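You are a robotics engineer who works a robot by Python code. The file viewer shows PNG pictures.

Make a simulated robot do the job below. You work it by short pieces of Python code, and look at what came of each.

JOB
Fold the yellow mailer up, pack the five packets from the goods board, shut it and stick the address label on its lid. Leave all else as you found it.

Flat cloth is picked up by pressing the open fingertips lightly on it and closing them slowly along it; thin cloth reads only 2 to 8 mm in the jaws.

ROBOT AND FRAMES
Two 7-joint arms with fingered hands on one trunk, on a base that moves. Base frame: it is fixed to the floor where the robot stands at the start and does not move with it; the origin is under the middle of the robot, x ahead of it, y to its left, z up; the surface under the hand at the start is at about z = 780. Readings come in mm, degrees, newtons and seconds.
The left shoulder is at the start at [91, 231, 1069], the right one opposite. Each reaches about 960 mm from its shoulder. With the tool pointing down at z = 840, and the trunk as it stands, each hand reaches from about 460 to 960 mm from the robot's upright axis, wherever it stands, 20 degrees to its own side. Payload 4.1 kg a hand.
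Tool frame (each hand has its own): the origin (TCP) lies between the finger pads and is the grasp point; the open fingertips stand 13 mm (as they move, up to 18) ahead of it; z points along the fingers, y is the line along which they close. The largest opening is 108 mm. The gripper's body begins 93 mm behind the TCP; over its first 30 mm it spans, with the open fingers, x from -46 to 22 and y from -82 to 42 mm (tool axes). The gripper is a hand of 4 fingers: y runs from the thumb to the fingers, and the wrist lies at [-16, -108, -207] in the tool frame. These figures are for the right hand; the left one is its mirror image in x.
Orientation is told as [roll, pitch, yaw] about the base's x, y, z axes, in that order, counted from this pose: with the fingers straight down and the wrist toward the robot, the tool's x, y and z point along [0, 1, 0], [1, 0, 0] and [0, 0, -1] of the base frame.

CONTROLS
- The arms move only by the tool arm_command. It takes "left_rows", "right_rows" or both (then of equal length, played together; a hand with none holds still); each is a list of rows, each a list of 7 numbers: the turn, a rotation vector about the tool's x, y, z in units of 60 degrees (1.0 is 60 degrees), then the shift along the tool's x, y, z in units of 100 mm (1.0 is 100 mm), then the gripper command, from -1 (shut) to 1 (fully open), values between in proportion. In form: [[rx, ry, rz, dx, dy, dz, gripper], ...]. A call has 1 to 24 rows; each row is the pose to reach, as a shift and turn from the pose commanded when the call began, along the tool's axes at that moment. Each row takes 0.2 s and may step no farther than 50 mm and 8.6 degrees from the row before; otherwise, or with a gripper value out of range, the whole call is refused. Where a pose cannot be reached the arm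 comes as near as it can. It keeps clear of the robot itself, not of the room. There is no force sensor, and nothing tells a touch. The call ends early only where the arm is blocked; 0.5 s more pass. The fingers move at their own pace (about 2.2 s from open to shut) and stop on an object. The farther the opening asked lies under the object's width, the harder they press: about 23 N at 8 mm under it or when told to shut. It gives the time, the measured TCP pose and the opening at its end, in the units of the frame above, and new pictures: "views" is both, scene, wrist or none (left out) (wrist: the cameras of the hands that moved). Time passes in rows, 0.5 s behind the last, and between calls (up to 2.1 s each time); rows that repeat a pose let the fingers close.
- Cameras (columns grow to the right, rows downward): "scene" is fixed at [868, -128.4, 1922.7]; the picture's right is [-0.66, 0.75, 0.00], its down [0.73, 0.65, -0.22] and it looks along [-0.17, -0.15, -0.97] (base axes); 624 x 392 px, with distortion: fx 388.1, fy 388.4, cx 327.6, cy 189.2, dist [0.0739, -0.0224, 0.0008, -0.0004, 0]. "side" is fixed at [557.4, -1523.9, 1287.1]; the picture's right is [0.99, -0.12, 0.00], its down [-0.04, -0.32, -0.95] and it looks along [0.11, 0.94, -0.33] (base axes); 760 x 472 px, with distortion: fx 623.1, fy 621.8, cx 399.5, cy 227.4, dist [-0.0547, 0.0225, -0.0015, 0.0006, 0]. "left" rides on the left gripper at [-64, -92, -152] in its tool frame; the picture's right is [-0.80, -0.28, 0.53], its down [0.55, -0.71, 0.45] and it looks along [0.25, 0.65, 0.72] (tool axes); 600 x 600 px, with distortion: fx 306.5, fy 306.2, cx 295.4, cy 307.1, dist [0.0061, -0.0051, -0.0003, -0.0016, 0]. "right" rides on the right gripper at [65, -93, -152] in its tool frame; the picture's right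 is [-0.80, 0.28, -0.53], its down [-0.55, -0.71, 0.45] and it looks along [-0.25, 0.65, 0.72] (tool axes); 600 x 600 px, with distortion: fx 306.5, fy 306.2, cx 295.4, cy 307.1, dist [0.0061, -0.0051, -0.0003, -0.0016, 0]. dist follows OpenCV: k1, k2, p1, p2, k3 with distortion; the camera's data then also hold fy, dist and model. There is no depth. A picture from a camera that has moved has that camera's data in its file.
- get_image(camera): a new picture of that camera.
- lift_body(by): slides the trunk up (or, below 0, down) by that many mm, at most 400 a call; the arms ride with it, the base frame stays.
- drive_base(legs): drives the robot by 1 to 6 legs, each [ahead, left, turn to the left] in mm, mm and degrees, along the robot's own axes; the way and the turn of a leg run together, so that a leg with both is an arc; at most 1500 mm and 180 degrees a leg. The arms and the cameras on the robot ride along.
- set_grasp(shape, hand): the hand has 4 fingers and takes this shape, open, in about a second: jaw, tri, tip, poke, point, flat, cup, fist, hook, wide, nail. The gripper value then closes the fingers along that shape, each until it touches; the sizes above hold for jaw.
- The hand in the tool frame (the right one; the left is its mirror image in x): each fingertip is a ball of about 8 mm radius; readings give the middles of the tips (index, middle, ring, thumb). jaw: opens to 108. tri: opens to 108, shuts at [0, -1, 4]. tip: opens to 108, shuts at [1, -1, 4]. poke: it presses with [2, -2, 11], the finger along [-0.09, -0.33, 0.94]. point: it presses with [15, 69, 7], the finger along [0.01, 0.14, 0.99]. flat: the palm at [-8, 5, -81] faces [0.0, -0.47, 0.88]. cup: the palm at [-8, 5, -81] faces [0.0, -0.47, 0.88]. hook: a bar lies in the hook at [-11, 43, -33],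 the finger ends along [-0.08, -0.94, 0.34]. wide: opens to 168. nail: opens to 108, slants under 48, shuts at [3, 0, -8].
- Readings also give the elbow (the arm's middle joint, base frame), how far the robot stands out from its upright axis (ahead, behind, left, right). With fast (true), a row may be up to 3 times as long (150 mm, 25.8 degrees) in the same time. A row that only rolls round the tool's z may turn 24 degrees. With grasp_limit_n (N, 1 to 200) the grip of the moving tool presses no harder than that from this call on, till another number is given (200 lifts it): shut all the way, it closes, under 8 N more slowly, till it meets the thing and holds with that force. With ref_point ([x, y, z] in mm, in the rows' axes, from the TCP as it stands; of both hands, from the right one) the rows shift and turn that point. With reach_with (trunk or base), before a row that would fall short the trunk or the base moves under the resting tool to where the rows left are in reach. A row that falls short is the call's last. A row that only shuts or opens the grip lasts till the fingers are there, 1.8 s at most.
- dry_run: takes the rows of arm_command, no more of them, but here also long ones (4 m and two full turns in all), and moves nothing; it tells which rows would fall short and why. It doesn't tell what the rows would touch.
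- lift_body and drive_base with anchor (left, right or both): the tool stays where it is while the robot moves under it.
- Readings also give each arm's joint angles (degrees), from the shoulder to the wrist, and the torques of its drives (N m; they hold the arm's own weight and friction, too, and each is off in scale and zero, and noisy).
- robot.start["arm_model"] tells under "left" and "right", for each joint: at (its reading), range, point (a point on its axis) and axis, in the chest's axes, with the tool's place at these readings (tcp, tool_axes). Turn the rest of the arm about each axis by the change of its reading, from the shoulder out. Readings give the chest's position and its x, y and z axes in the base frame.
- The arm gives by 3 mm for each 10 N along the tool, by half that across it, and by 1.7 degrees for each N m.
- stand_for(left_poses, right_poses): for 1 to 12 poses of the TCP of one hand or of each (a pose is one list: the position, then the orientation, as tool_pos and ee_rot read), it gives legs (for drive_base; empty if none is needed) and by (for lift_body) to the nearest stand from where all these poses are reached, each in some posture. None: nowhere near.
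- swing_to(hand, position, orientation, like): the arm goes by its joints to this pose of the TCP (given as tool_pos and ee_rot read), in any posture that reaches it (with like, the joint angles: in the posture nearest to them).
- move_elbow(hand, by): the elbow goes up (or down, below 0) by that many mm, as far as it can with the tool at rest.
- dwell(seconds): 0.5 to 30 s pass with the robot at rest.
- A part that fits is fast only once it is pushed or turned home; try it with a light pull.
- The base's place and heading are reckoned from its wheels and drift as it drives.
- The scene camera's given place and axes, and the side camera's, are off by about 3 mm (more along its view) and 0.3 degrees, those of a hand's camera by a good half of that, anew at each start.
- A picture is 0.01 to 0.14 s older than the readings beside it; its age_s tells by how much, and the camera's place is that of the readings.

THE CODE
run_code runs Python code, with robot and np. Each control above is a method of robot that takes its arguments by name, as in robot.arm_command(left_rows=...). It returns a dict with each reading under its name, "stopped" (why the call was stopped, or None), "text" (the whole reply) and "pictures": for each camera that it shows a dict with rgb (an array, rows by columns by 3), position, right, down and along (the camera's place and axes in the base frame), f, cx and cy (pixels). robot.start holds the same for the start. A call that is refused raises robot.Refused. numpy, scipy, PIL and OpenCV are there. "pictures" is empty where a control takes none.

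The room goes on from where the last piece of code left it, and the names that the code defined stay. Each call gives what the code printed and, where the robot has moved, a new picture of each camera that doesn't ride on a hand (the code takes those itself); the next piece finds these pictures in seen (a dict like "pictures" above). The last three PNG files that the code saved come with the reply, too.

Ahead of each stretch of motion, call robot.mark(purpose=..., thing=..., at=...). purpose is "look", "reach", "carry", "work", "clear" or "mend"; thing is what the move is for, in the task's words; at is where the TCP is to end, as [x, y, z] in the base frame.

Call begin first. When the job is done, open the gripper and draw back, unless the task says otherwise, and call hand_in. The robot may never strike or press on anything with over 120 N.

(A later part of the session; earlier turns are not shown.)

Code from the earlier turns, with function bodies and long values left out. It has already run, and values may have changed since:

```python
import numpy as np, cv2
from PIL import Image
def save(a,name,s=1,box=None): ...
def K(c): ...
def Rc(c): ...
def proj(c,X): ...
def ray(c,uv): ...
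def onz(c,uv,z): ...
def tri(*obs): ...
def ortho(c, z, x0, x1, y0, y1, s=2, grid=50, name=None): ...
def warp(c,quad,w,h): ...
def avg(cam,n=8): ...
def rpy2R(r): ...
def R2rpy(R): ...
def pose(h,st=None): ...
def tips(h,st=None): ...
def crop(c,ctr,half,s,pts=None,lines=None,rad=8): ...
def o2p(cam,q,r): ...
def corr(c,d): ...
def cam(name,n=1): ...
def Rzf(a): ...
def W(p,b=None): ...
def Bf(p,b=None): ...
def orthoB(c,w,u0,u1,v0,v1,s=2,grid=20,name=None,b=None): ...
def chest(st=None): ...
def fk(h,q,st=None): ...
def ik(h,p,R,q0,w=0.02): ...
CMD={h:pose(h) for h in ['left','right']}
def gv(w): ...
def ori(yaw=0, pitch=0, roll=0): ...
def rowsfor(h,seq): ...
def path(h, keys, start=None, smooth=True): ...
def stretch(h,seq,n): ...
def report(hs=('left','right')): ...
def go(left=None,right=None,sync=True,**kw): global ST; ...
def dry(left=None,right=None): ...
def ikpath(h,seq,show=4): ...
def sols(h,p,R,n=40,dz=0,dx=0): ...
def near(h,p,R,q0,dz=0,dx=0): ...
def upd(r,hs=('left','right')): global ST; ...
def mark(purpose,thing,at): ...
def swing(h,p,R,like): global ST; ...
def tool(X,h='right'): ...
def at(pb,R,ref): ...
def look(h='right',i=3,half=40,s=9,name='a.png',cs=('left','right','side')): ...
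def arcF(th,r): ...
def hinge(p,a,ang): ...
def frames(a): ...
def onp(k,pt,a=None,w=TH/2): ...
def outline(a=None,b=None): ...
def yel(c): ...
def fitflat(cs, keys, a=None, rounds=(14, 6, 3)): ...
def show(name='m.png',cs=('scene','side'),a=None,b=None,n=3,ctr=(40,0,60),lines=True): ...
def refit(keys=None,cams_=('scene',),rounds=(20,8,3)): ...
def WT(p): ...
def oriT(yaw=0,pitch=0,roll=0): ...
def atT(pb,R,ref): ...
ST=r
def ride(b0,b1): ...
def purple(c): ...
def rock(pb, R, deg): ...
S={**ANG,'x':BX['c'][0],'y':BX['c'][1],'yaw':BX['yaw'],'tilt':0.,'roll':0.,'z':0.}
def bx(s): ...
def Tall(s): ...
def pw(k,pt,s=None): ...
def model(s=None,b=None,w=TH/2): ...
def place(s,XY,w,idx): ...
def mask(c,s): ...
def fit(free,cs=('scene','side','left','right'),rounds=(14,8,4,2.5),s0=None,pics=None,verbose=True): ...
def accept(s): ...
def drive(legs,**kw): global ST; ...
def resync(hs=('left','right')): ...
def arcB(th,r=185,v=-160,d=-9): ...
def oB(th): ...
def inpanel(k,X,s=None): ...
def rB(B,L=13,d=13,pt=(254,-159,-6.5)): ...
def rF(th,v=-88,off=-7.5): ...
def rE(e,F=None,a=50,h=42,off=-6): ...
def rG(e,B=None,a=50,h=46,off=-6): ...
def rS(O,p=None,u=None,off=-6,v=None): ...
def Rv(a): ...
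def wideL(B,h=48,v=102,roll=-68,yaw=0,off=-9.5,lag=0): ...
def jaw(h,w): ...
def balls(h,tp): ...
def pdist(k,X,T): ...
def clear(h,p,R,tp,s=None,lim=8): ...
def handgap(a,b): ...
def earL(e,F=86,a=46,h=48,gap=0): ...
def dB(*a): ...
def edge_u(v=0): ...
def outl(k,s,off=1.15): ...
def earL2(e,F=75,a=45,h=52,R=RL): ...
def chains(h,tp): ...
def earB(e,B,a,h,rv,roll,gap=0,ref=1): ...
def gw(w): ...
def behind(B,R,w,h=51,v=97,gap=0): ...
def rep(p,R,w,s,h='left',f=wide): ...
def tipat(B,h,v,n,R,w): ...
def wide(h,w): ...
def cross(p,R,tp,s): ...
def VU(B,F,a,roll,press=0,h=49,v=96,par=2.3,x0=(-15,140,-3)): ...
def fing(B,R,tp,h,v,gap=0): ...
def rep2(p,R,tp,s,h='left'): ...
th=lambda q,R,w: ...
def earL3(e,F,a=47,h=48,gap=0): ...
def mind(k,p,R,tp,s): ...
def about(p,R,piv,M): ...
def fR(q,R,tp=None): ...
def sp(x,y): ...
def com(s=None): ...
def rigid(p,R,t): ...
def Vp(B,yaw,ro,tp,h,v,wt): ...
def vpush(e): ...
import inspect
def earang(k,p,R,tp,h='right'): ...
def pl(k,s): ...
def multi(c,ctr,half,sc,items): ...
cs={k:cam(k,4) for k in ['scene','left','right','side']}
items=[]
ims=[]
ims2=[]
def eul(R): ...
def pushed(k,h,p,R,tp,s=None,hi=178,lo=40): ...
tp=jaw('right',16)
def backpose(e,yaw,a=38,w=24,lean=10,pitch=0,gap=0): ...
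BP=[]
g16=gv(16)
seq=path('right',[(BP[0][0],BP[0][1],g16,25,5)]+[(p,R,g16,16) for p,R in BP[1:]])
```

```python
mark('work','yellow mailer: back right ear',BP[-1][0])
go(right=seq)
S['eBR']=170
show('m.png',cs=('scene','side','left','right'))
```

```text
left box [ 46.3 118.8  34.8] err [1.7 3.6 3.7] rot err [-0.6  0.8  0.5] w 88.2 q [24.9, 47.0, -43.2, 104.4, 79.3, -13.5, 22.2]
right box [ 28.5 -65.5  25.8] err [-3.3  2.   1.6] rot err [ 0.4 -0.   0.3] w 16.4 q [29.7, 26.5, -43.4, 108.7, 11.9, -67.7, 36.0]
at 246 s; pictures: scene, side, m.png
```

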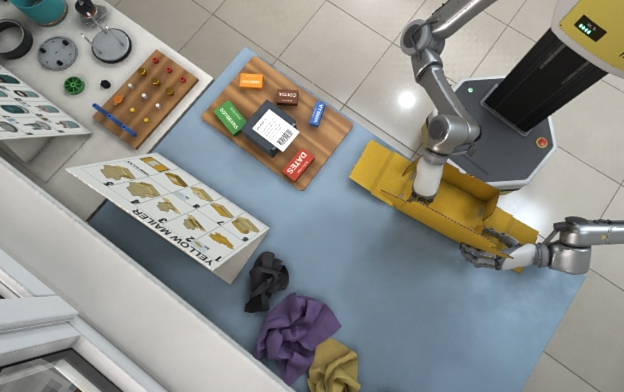

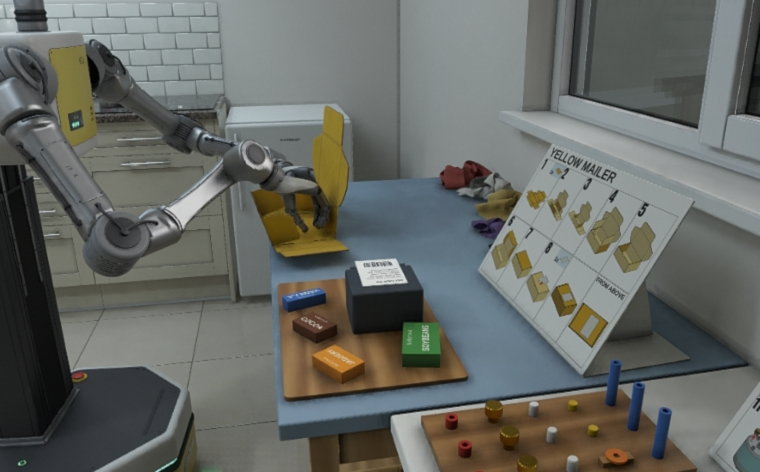

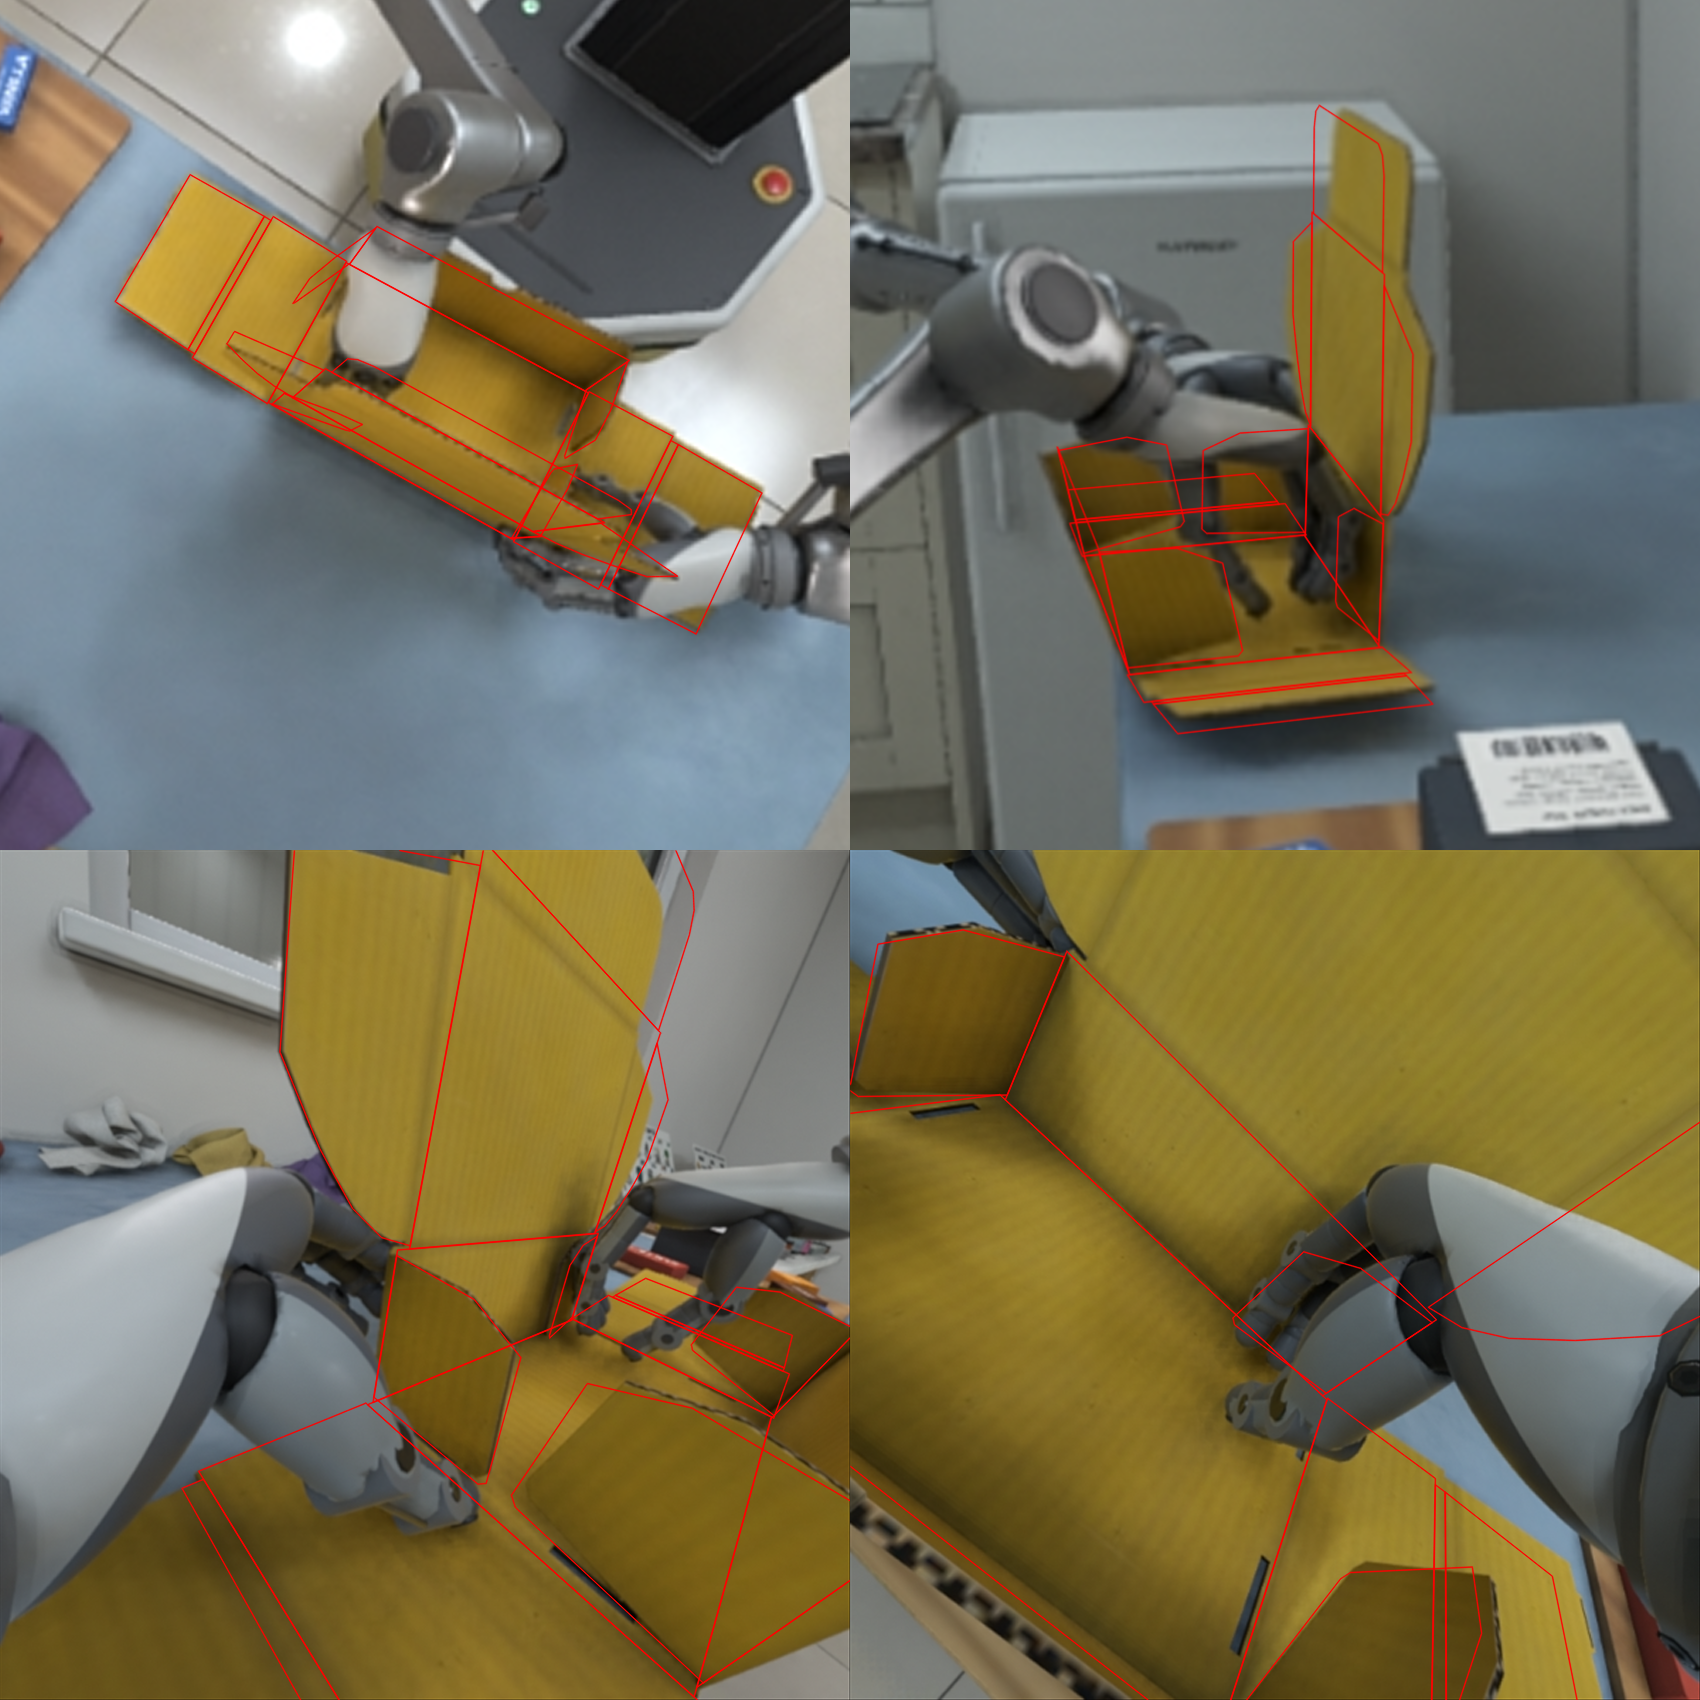

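```python
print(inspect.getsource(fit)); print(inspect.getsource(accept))
S['F']=76;S['oR']=12;S['B']=84
accept(fit(['x','y','yaw','F','B','L','oR'],rounds=3))
cs={k:cam(k,4) for k in ['scene','left','right','side']}
items=[]
for e,col in [(160,(255,0,0)),(170,(0,255,255))]:
    s={**S,'eBR':e}
    items.append((pl('eBR',s),col))
items.append((pl('B',S),(255,0,255)))
ims=[];ims2=[]
for k,half in [('side',30),('left',60),('right',100)]:
    c=cs[k]; ctr=proj(c,W((70,-70,30)))
    ims.append(cv2.resize(multi(c,ctr,half,640/2/half,items),(640,640))); ims2.append(cv2.resize(multi(c,ctr,half,640/2/half,[]),(640,640)))
Image.fromarray(np.vstack([np.hstack(ims),np.hstack(ims2)])).save('m.png')
print(pushed('eBR','right',*pose('right'),ST['right_fingertips']))
```

```text
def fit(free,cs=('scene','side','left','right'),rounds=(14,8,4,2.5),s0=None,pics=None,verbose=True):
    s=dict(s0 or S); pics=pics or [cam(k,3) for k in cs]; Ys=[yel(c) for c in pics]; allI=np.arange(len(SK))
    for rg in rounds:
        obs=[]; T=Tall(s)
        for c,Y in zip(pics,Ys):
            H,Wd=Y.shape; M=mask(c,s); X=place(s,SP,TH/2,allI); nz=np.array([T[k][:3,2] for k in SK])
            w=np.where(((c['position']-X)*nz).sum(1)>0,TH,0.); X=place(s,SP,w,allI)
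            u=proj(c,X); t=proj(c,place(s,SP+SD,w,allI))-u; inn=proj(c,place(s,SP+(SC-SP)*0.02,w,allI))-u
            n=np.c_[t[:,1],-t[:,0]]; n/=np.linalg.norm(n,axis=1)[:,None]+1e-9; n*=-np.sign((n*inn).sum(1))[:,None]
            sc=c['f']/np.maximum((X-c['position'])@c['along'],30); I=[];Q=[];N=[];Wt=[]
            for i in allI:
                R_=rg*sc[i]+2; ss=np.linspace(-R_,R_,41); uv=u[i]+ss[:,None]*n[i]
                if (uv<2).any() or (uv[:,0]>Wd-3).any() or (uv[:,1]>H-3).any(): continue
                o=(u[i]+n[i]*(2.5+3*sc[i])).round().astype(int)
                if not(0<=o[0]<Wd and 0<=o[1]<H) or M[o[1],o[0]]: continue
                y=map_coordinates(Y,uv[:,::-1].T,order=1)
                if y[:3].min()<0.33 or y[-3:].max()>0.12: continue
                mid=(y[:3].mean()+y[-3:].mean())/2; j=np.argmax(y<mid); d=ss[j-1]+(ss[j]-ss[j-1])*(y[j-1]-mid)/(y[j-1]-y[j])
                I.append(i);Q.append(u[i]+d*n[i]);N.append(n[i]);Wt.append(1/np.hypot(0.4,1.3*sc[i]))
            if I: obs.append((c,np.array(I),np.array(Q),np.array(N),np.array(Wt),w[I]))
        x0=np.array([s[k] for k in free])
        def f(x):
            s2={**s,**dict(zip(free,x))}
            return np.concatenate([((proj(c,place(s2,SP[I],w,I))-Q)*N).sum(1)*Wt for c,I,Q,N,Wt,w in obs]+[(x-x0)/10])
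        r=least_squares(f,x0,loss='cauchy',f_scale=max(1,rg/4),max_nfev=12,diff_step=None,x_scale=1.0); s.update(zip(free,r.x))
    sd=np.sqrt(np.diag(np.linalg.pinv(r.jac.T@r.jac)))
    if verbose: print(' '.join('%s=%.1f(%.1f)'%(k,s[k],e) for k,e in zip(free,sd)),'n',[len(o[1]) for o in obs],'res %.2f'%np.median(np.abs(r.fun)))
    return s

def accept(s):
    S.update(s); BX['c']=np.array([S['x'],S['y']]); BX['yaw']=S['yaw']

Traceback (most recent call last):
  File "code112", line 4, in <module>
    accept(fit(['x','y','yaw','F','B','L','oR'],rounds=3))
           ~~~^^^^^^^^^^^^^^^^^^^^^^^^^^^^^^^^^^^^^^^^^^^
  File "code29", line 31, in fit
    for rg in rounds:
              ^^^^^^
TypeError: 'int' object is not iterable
at 246 s; pictures: none, as the robot has not moved
```

```python
accept(fit(['x','y','yaw','F','B','L','oR'],rounds=(8,4,2.5)))
cs={k:cam(k,4) for k in ['scene','left','right','side']}
items=[]
for e,col in [(160,(255,0,0)),(170,(0,255,255))]:
    s={**S,'eBR':e}
    items.append((pl('eBR',s),col))
items.append((pl('B',S),(255,0,255)))
ims=[];ims2=[]
for k,half in [('side',30),('left',60),('right',100)]:
    c=cs[k]; ctr=proj(c,W((70,-70,30)))
    ims.append(cv2.resize(multi(c,ctr,half,640/2/half,items),(640,640))); ims2.append(cv2.resize(multi(c,ctr,half,640/2/half,[]),(640,640)))
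Image.fromarray(np.vstack([np.hstack(ims),np.hstack(ims2)])).save('m.png')
print(pushed('eBR','right',*pose('right'),ST['right_fingertips']))
```

```text
x=481.7(0.2) y=-16.8(0.3) yaw=11.7(0.1) F=74.2(0.4) B=82.9(0.3) L=0.4(0.4) oR=10.3(0.1) n [200, 280, 97, 27] res 0.46
(164, 'index1.3', [127.0, -185.0, -8.0])
at 246 s; pictures: m.png
```

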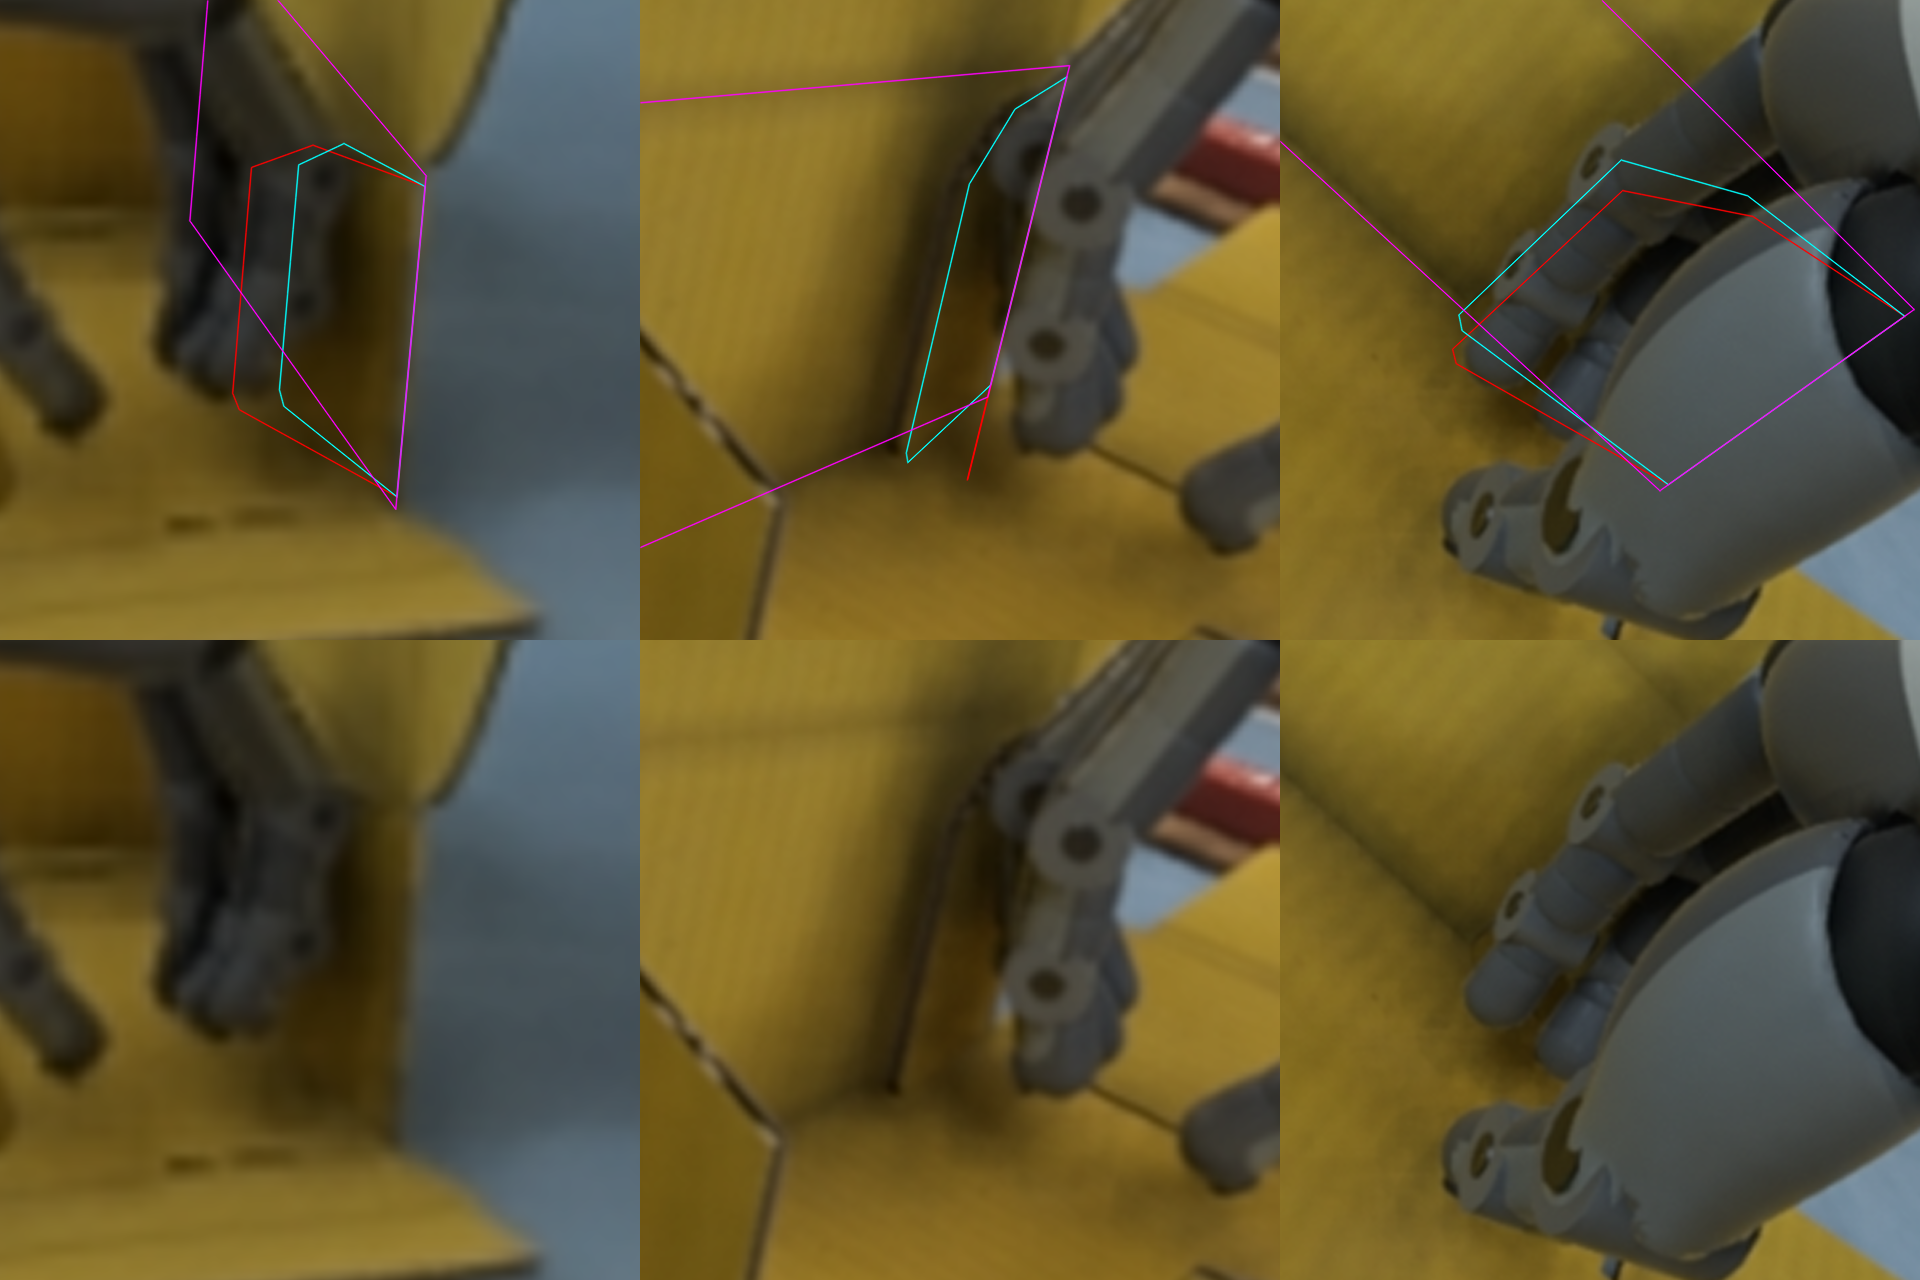

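```python
R1=Rv(-12)@ori(12,0); RF=Rv(-4)@ori(0,0)
def fpose(iv,tpad,w,wt=48,R=RF):
    t=jaw('right',w); p=-R@t[3]+W((tpad-8,0,wt)); iv0=Bf(R@t[0]+p)[1]; return p+dB(0,iv-iv0,0)
keys=[(W((24,-100,29)),R1,gv(16),22),(W((20,-150,38)),R1,gv(16),25),(W((8,-180,46)),Rv(-9)@ori(8,0),gv(22),28),(fpose(-172,-96,48)+dB(25,-3,3),Rv(-5)@ori(2,0),gv(42),28),(fpose(-160,-96,50),RF,gv(50),22)]
seq1=path('right',keys)
for p,R,g in seq1:
    t=jaw('right',(g+1)*54); print(Bf(p).round(0),round((g+1)*54),pushed('eBR','right',p,R,t),[c for c in clear('right',p,R,t,{'eBR':86},lim=12) if not c.startswith('eBR')])
print()
for iv,tpad,w,F in [(-160,-96,50,74),(-135,-94,50,78),(-110,-90,50,80),(-90,-85,46,80),(-72,-81,34,83),(-60,-78,20,87),(-57,-77,11,88)]:
    p=fpose(iv,tpad,w); t=jaw('right',w); s={'F':F,'eBR':86,'oR':20 if iv>-120 else 10}
    print(Bf(p).round(0),w,Bf(t@RF.T+p).round(0).tolist(),pushed('eFR','right',p,RF,t,s),[c for c in clear('right',p,RF,t,s,lim=12) if not c.startswith('eFR')])
```

```text
[ 27. -87.  27.] 16 (157, 'index1.0', [137.0, -168.0, -8.0]) ['floor:thumb3.0 11']
[  23. -107.   30.] 16 (141, 'index1.0', [140.0, -156.0, -9.0]) []
[  22. -129.   34.] 16 (112, 'index1.0', [144.0, -149.0, -9.0]) ['eFR:thumb0.8 9']
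[  20. -151.   38.] 16 (78, 'index1.0', [147.0, -156.0, -8.0]) ['eFR:thumb1.0 9']
[  11. -173.   44.] 21 (55, 'index3.0', [110.0, -183.0, -8.0]) []
[  -9. -181.   49.] 28 None []
[ -34. -183.   53.] 37 None []
[ -55. -179.   55.] 44 None []
[ -71. -169.   53.] 50 None ['eFR:index1.5 7']

[ -71. -169.   53.] 50 [[-38.0, -160.0, 51.0], [-38.0, -179.0, 51.0], [-38.0, -198.0, 55.0], [-104.0, -172.0, 48.0]] (59, 'index2.0', [-124.0, -189.0, -6.0]) []
[ -69. -144.   53.] 50 [[-36.0, -135.0, 51.0], [-36.0, -154.0, 51.0], [-36.0, -173.0, 55.0], [-102.0, -147.0, 48.0]] (81, 'index1.7', [-137.0, -178.0, -8.0]) []
[ -65. -119.   53.] 50 [[-32.0, -110.0, 51.0], [-32.0, -129.0, 51.0], [-32.0, -148.0, 55.0], [-98.0, -122.0, 48.0]] (105, 'index3.0', [-116.0, -164.0, -7.0]) ['F:thumb1.7 2']
[-62. -99.  52.] 46 [[-31.0, -90.0, 51.0], [-31.0, -109.0, 51.0], [-31.0, -128.0, 55.0], [-93.0, -102.0, 48.0]] (178, 'thumb1.8', [-148.0, -130.0, 10.0]) ['F:thumb1.7 -3']
[-64. -81.  52.] 34 [[-39.0, -72.0, 50.0], [-39.0, -91.0, 50.0], [-39.0, -109.0, 54.0], [-89.0, -83.0, 48.0]] (145, 'index3.0', [-118.0, -173.0, -8.0]) ['F:thumb1.7 -1']
[-68. -69.  52.] 20 [[-49.0, -60.0, 49.0], [-49.0, -79.0, 49.0], [-50.0, -97.0, 53.0], [-86.0, -70.0, 48.0]] (162, 'index3.0', [-121.0, -175.0, -8.0]) ['F:thumb3.0 0']
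[-71. -66.  52.] 11 [[-57.0, -57.0, 49.0], [-57.0, -76.0, 49.0], [-57.0, -94.0, 53.0], [-85.0, -66.0, 48.0]] (170, 'index3.0', [-121.0, -174.0, -7.0]) ['F:thumb3.0 0']
at 246 s; pictures: none, as the robot has not moved
```

```python
keys[-2]=(fpose(-172,-101,52)+dB(25,-3,3),Rv(-5)@ori(2,0),gv(45),28); keys[-1]=(fpose(-160,-101,56),RF,gv(56),22)
seq1=path('right',keys)
FK=[(-135,-100,56),(-106,-97,56),(-88,-88,47),(-72,-81,34),(-60,-77.5,20),(-57,-76,12)]
seq2=path('right',[(fpose(*k),RF,gv(k[2]),14,abs(k[2]-k0[2])/8) for k,k0 in zip(FK,[(0,0,56)]+FK)],start=seq1[-1])
mark('reach','yellow mailer: front right ear',seq1[-1][0])
if go(right=seq1,grasp_limit_n=8):
    mark('work','yellow mailer: front right ear',seq2[-1][0])
    go(right=seq2+[seq2[-1]])
S['eBR']=86;S['eFR']=168;S['F']=87;S['B']=86;S['oR']=18
show('m.png',cs=('scene','side','left','right'))
print(Bf(tips('right')).round(1))
```

```text
left box [ 47.5 117.6  35. ] err [1.2 3.2 3.9] rot err [-0.4  0.3  0.2] w 88.2 q [25.0, 47.2, -43.4, 104.5, 79.8, -13.5, 21.5]
right box [ -76.1 -171.2   53.1] err [-2.9 -2.1  0.4] rot err [ 0.2 -0.2  0.1] w 50.0 q [20.8, 39.8, -35.1, 127.4, 19.6, -82.1, 43.8]
left box [ 47.5 117.6  34.9] err [1.2 3.2 3.8] rot err [-0.3  0.5  0.3] w 88.2 q [25.0, 47.2, -43.4, 104.5, 79.5, -13.5, 21.7]
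right box [-72.  -65.7  52. ] err [-2.5  0.3  0.2] rot err [0.2 0.  0.2] w 28.0 q [25.9, 27.9, -45.0, 126.3, 9.5, -91.4, 49.4]
[[-52.8 -58.2  50.4]
 [-51.1 -75.   50.2]
 [-54.1 -93.   52.6]
 [-86.4 -65.7  50.8]]
at 251 s; pictures: scene, side, m.png
```

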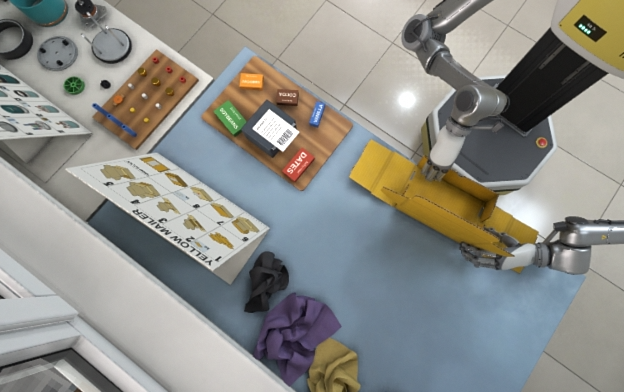

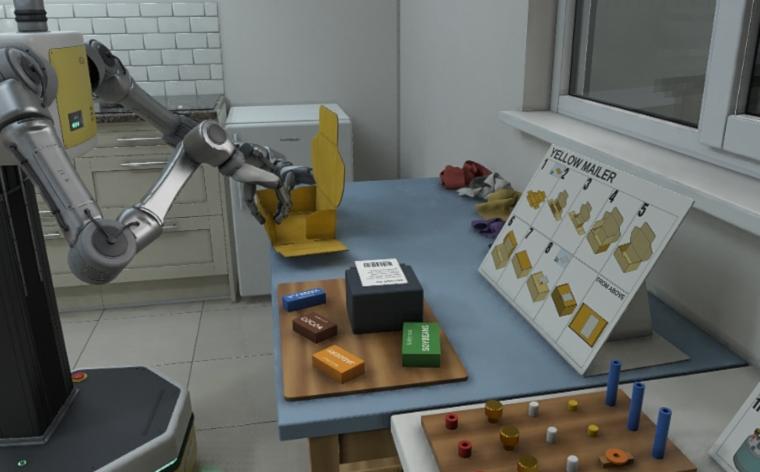

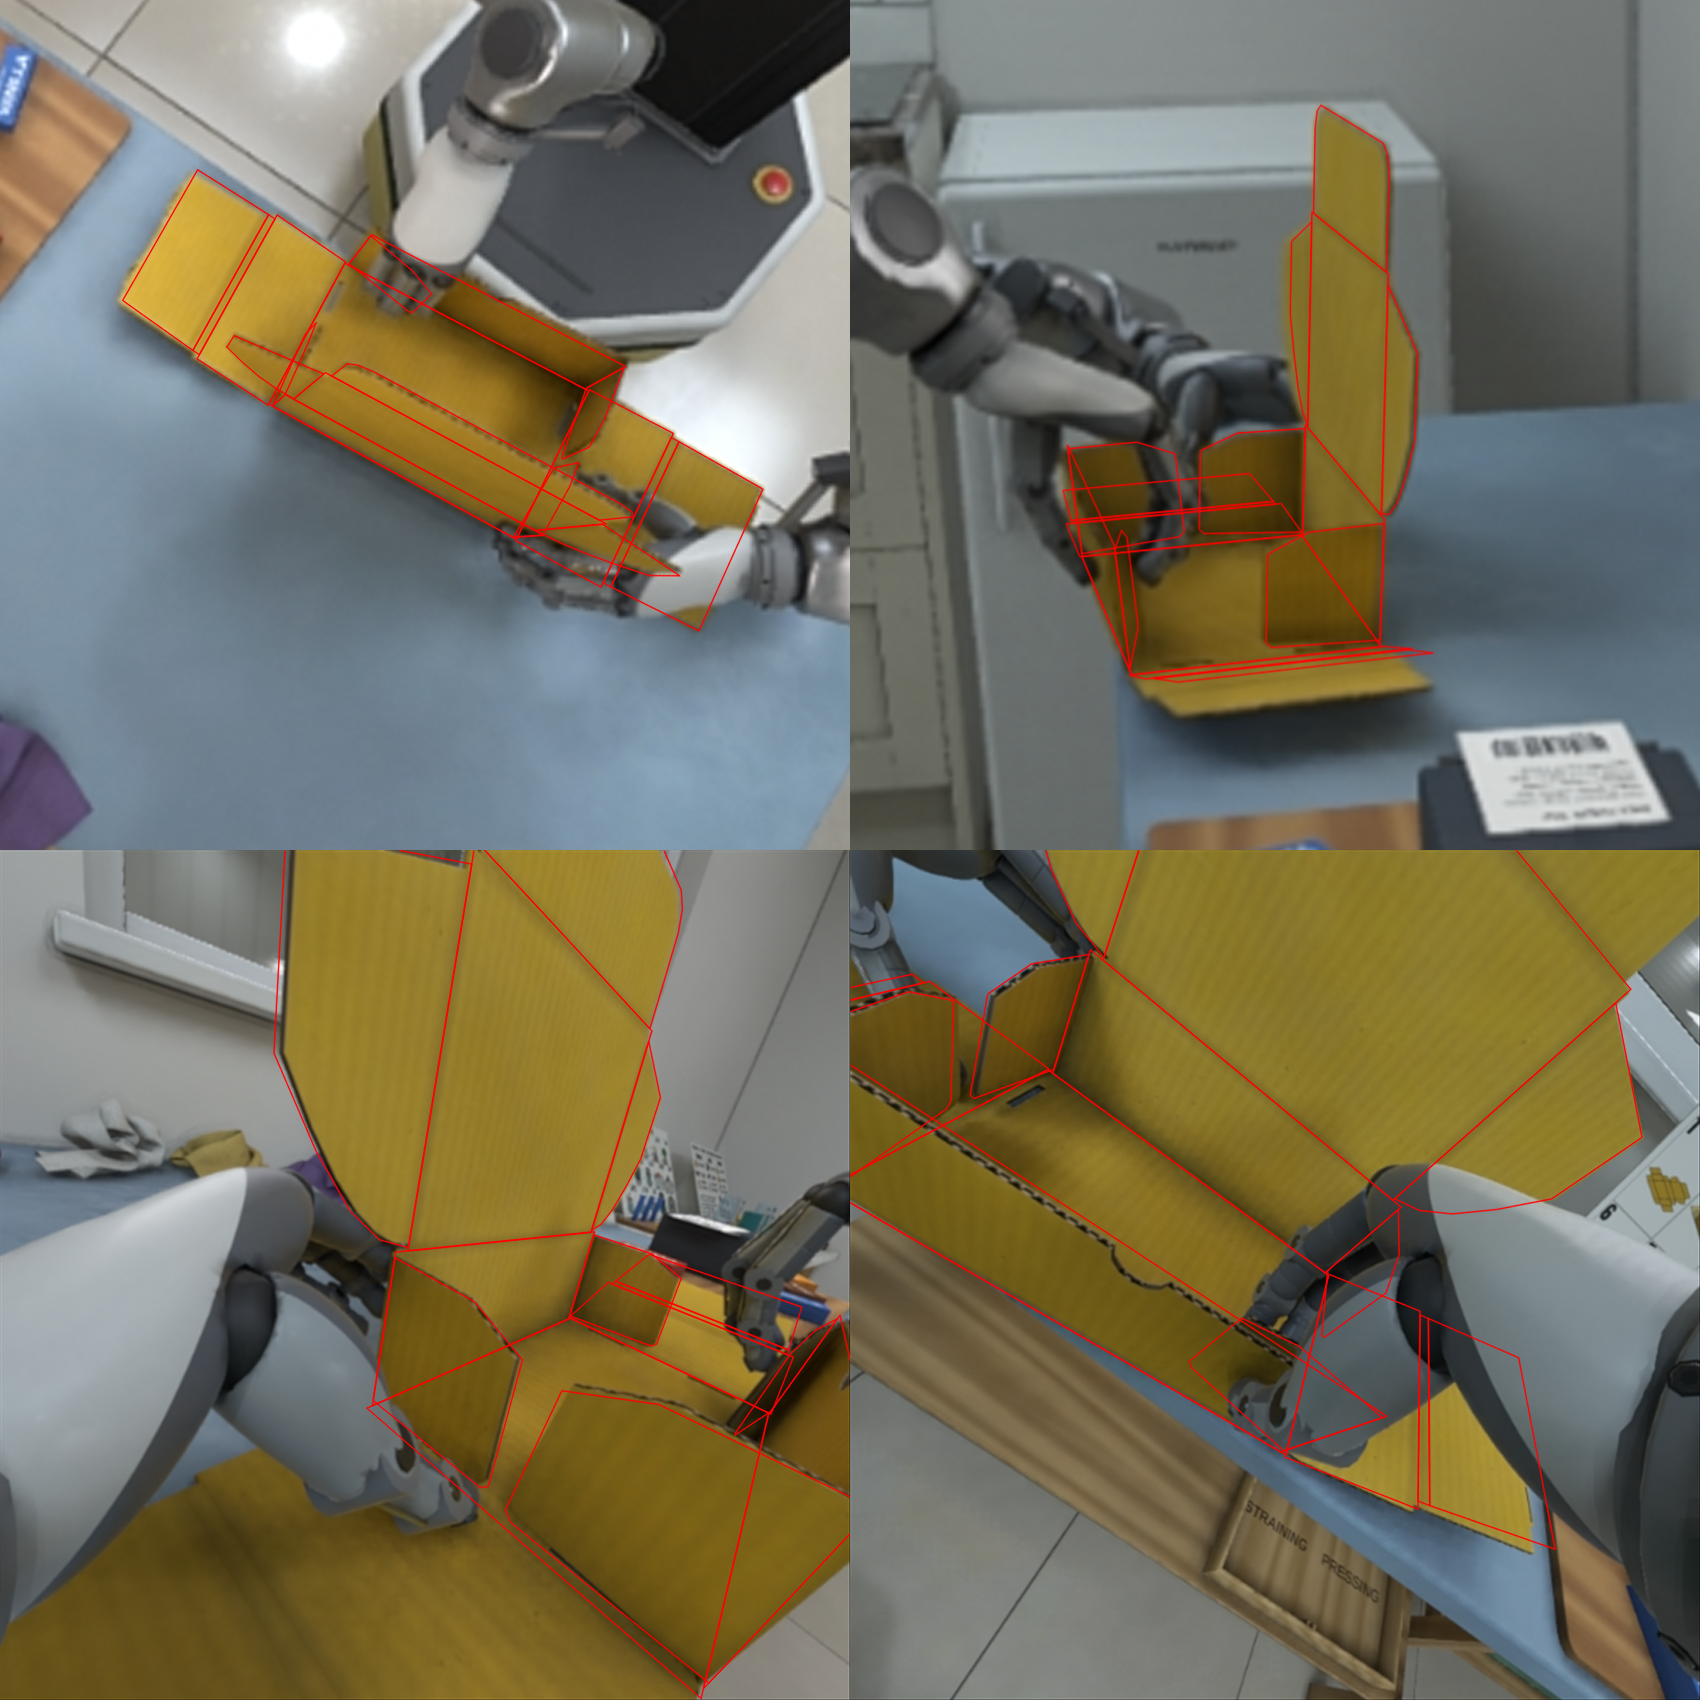

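```python
r=robot.get_image(camera='left'); print([k for k in r])
S['oR']=12; S['F']=85
accept(fit(['x','y','yaw','F','B','L','oR'],rounds=(8,4,2.5)))
cs={k:cam(k,4) for k in ['scene','left','right','side']}
items=[]
for e,col in [(160,(255,0,0)),(170,(0,255,255))]:
    s={**S,'eFR':e}
    items.append((pl('eFR',s),col))
items.append((pl('F',S)+pl('eBR',S),(255,0,255)))
ims=[];ims2=[]
for k,half in [('side',40),('left',90),('scene',35)]:
    c=cs[k]; ctr=proj(c,W((-30,-90,30)))
    ims.append(cv2.resize(multi(c,ctr,half,640/2/half,items),(640,640))); ims2.append(cv2.resize(multi(c,ctr,half,640/2/half,[]),(640,640)))
Image.fromarray(np.vstack([np.hstack(ims),np.hstack(ims2)])).save('m.png')
```

```text
['stopped', 'text', 'taken', 'pictures']
x=482.0(0.1) y=-17.4(0.2) yaw=11.8(0.1) F=83.2(0.3) B=86.6(0.3) L=-1.0(0.4) oR=10.3(0.1) n [199, 292, 98, 91] res 0.48
at 251 s; pictures: m.png
```

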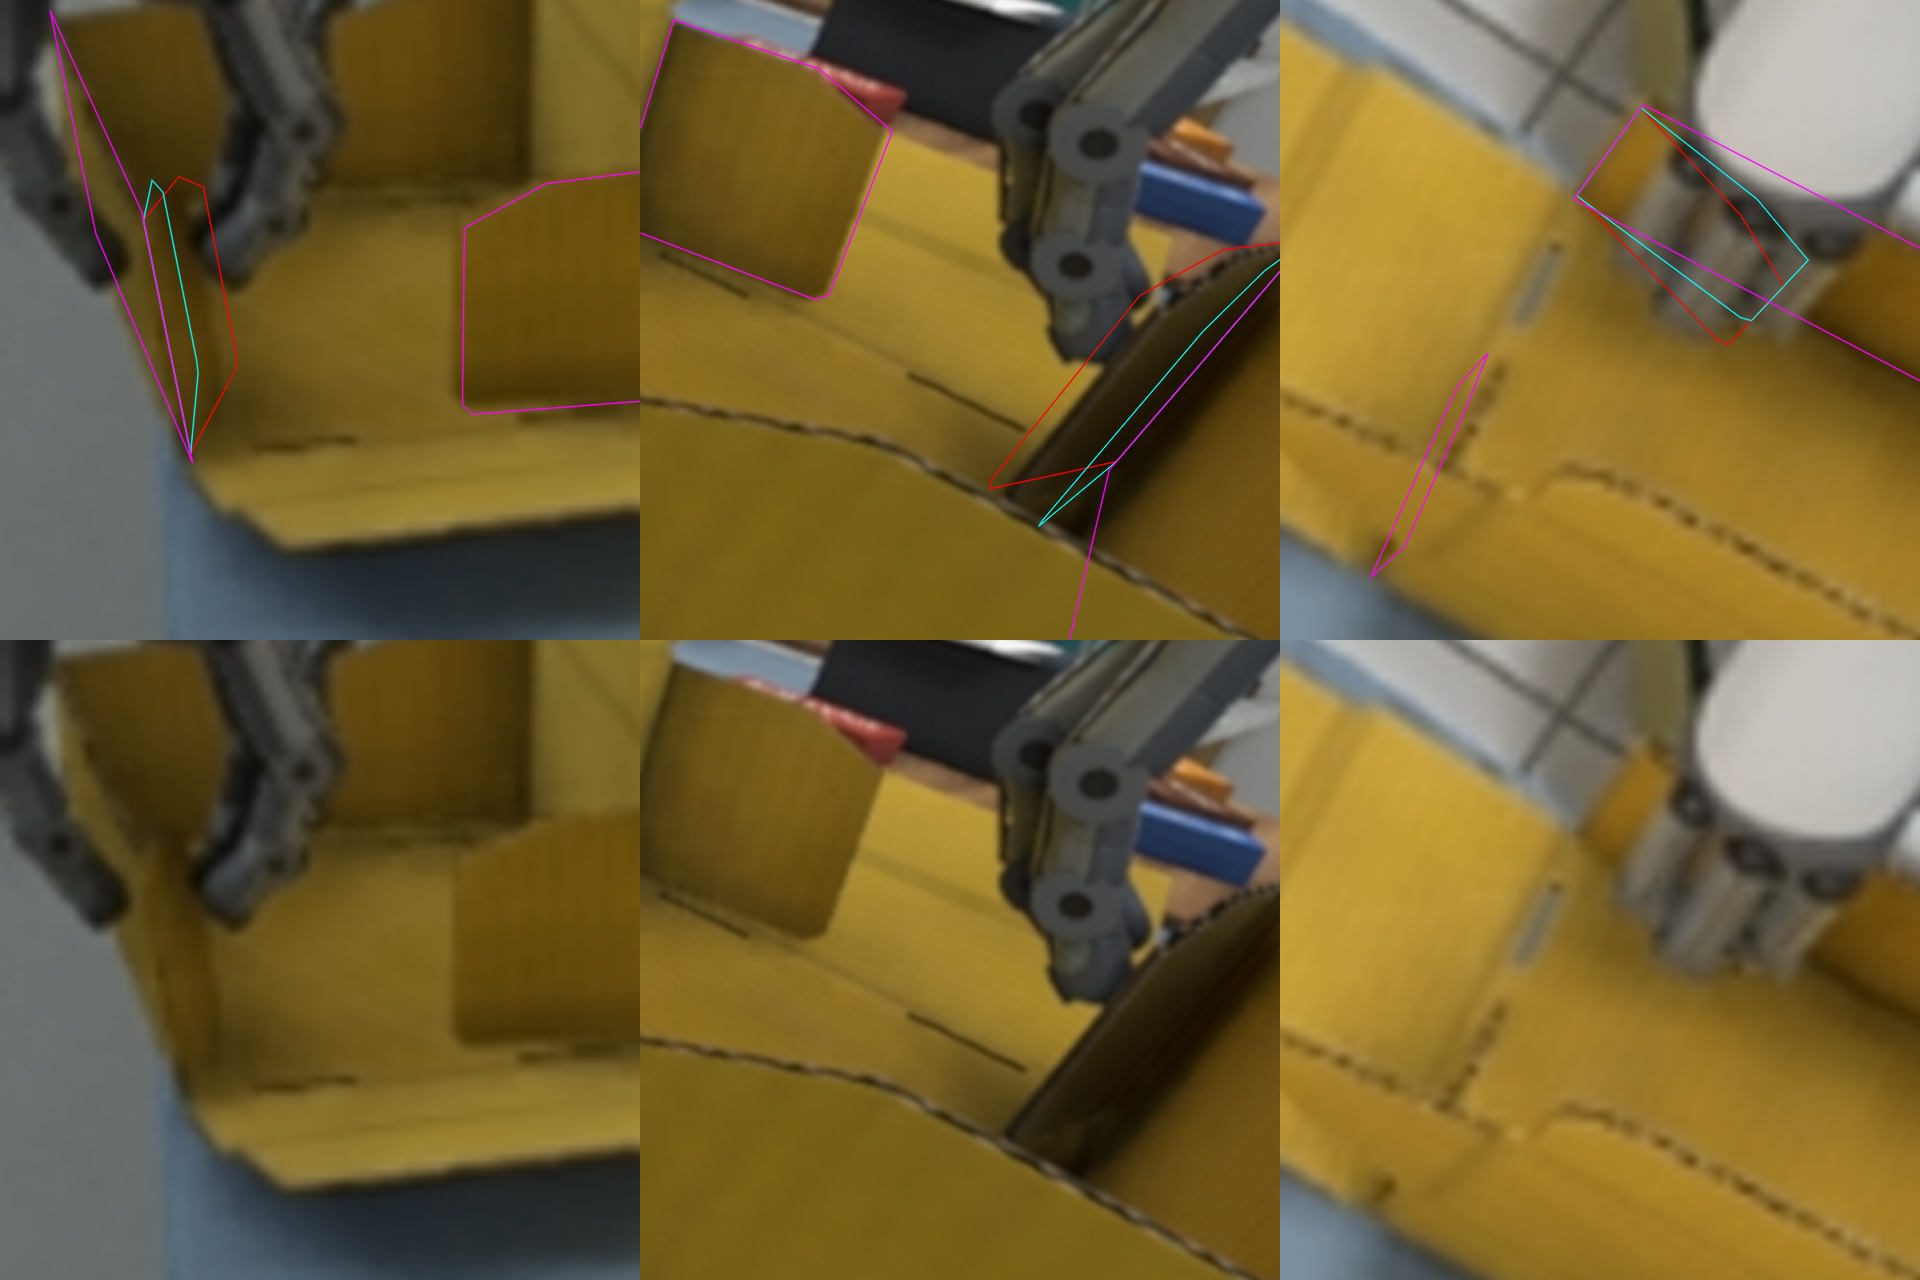

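```python
p,R=CMD['right']; p2=p+dB(5,0,0)
mark('work','yellow mailer: front right ear',p2)
go(right=path('right',[(p2,R,gv(2),3,3),(p2,R,gv(2),3,2)]),grasp_limit_n=10)
print(Bf(tips('right')).round(1))
S['F']=89;S['eBR']=90
accept(fit(['x','y','yaw','F','B','L','oR'],rounds=(8,4,2.5)))
cs={k:cam(k,4) for k in ['scene','left','right','side']}
items=[]
for e,col in [(160,(255,0,0)),(170,(0,255,255))]:
    s={**S,'eFR':e}
    items.append((pl('eFR',s),col))
items.append((pl('F',S)+pl('eBR',S),(255,0,255)))
ims=[];ims2=[]
for k,half in [('side',40),('left',90),('scene',35)]:
    c=cs[k]; ctr=proj(c,W((-30,-90,30)))
    ims.append(cv2.resize(multi(c,ctr,half,640/2/half,items),(640,640)))
Image.fromarray(np.hstack(ims)).save('m.png')
```

```text
left box [ 47.4 118.3  34.9] err [1.2 3.2 3.8] rot err [-0.3  0.5  0.3] w 88.2 q [25.0, 47.2, -43.4, 104.5, 79.6, -13.5, 21.7]
right box [-66.6 -65.6  51.3] err [-2.  -0.2 -0.5] rot err [0.2 0.  0.2] w 15.3 q [26.3, 27.8, -44.8, 125.4, 9.9, -90.9, 49.1]
[[-50.5 -56.9  48.5]
 [-51.  -75.3  48.4]
 [-54.8 -93.8  51.6]
 [-79.8 -66.   49.4]]
x=482.0(0.2) y=-17.7(0.2) yaw=11.7(0.1) F=92.4(0.2) B=86.6(0.3) L=-0.9(0.5) oR=10.4(0.1) n [193, 253, 130, 98] res 0.56
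at 253 s; pictures: scene, side, m.png
```

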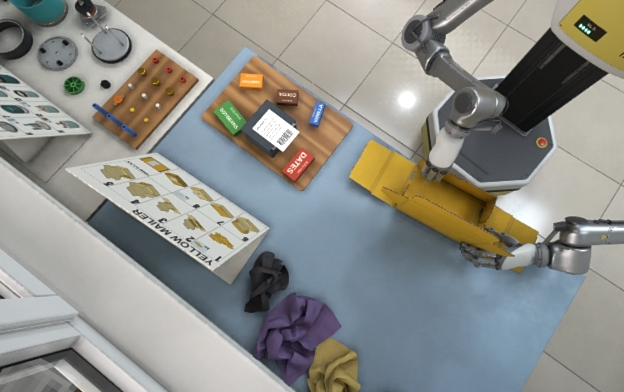

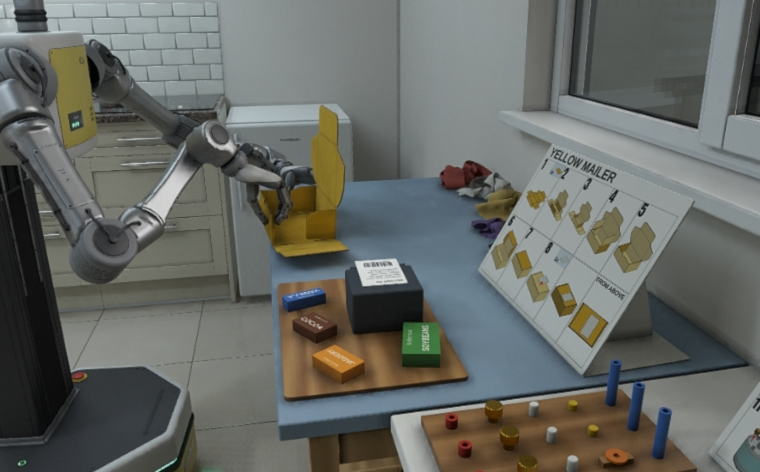

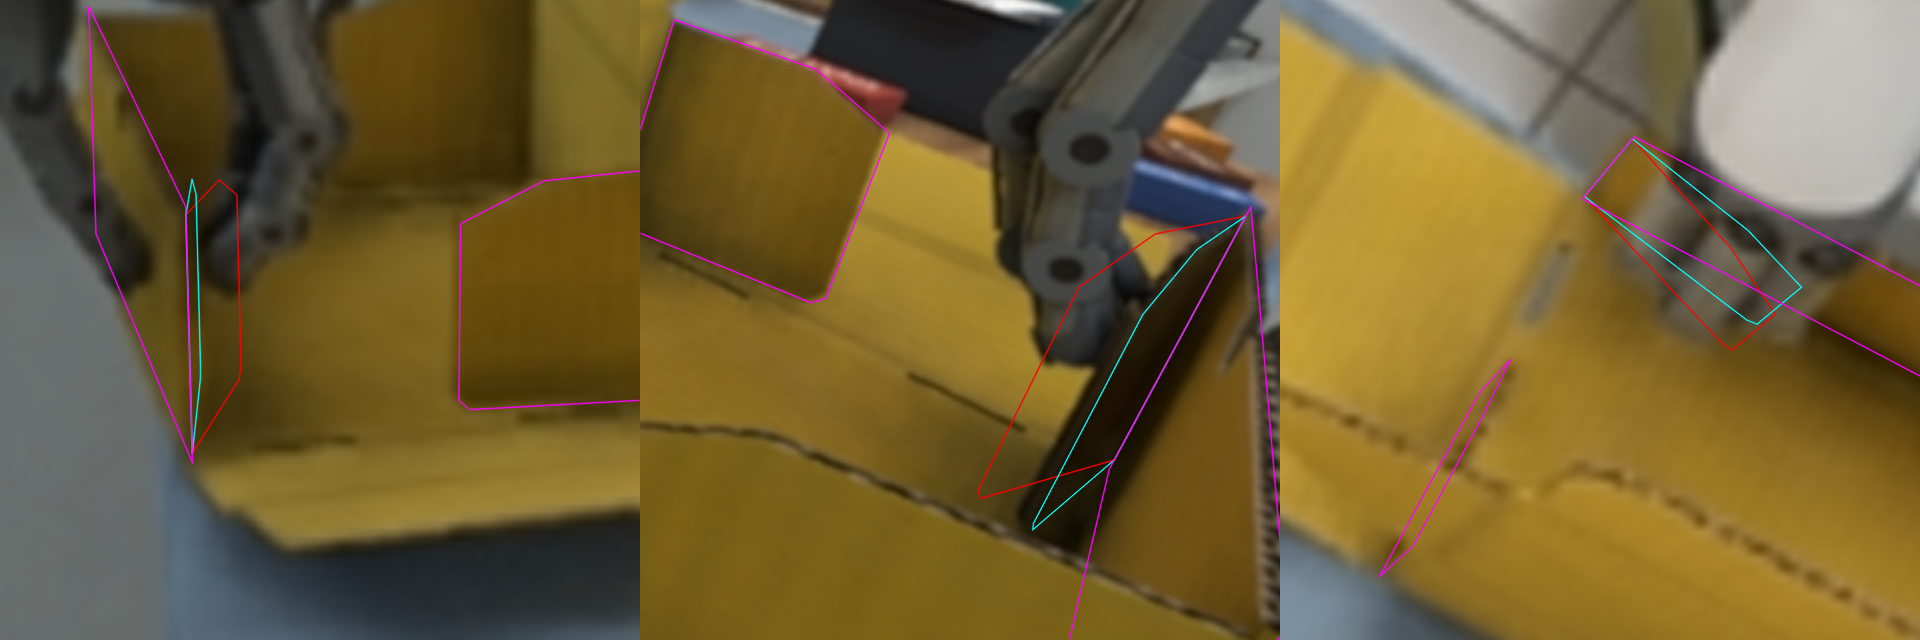

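```python
p,R=pose('right'); tpn=np.array(ST['right_fingertips']); print(tpn)
def drawhand(c,ctr,half,sc,h='right',st=None):
    p,R=pose(h,st); im,(x0,y0,s)=crop(c,ctr,half,sc)
    for (C,r) in chains(h,np.array((st or ST)[h+'_fingertips']))[:4]:
        X=C@R.T+p; q=(proj(c,X)-[x0,y0])*s
        cv2.polylines(im,[q.astype(np.int32)],False,(255,0,0),1,cv2.LINE_AA)
        for x,qq,rr in zip(X,q,r): cv2.circle(im,tuple(int(a) for a in qq),int(rr*c['f']/((x-c['position'])@c['along'])*s),(255,0,0),1,cv2.LINE_AA)
    print(x0,y0,s); return im
ctr=p+R@[0,-5,-45]
ims=[cv2.resize(drawhand(cs[k],proj(cs[k],ctr),half,900/2/half),(900,900)) for k,half in [('side',37.5),('left',112.5)]]
Image.fromarray(np.hstack(ims)).save('m.png')
```

```text
[[  8.6  15.9   3.9]
 [ -9.8  15.4   3.9]
 [-28.3  11.7   0.4]
 [ -0.4 -13.3   1. ]]
229 163 12.0
489 204 4.0
at 253 s; pictures: m.png
```

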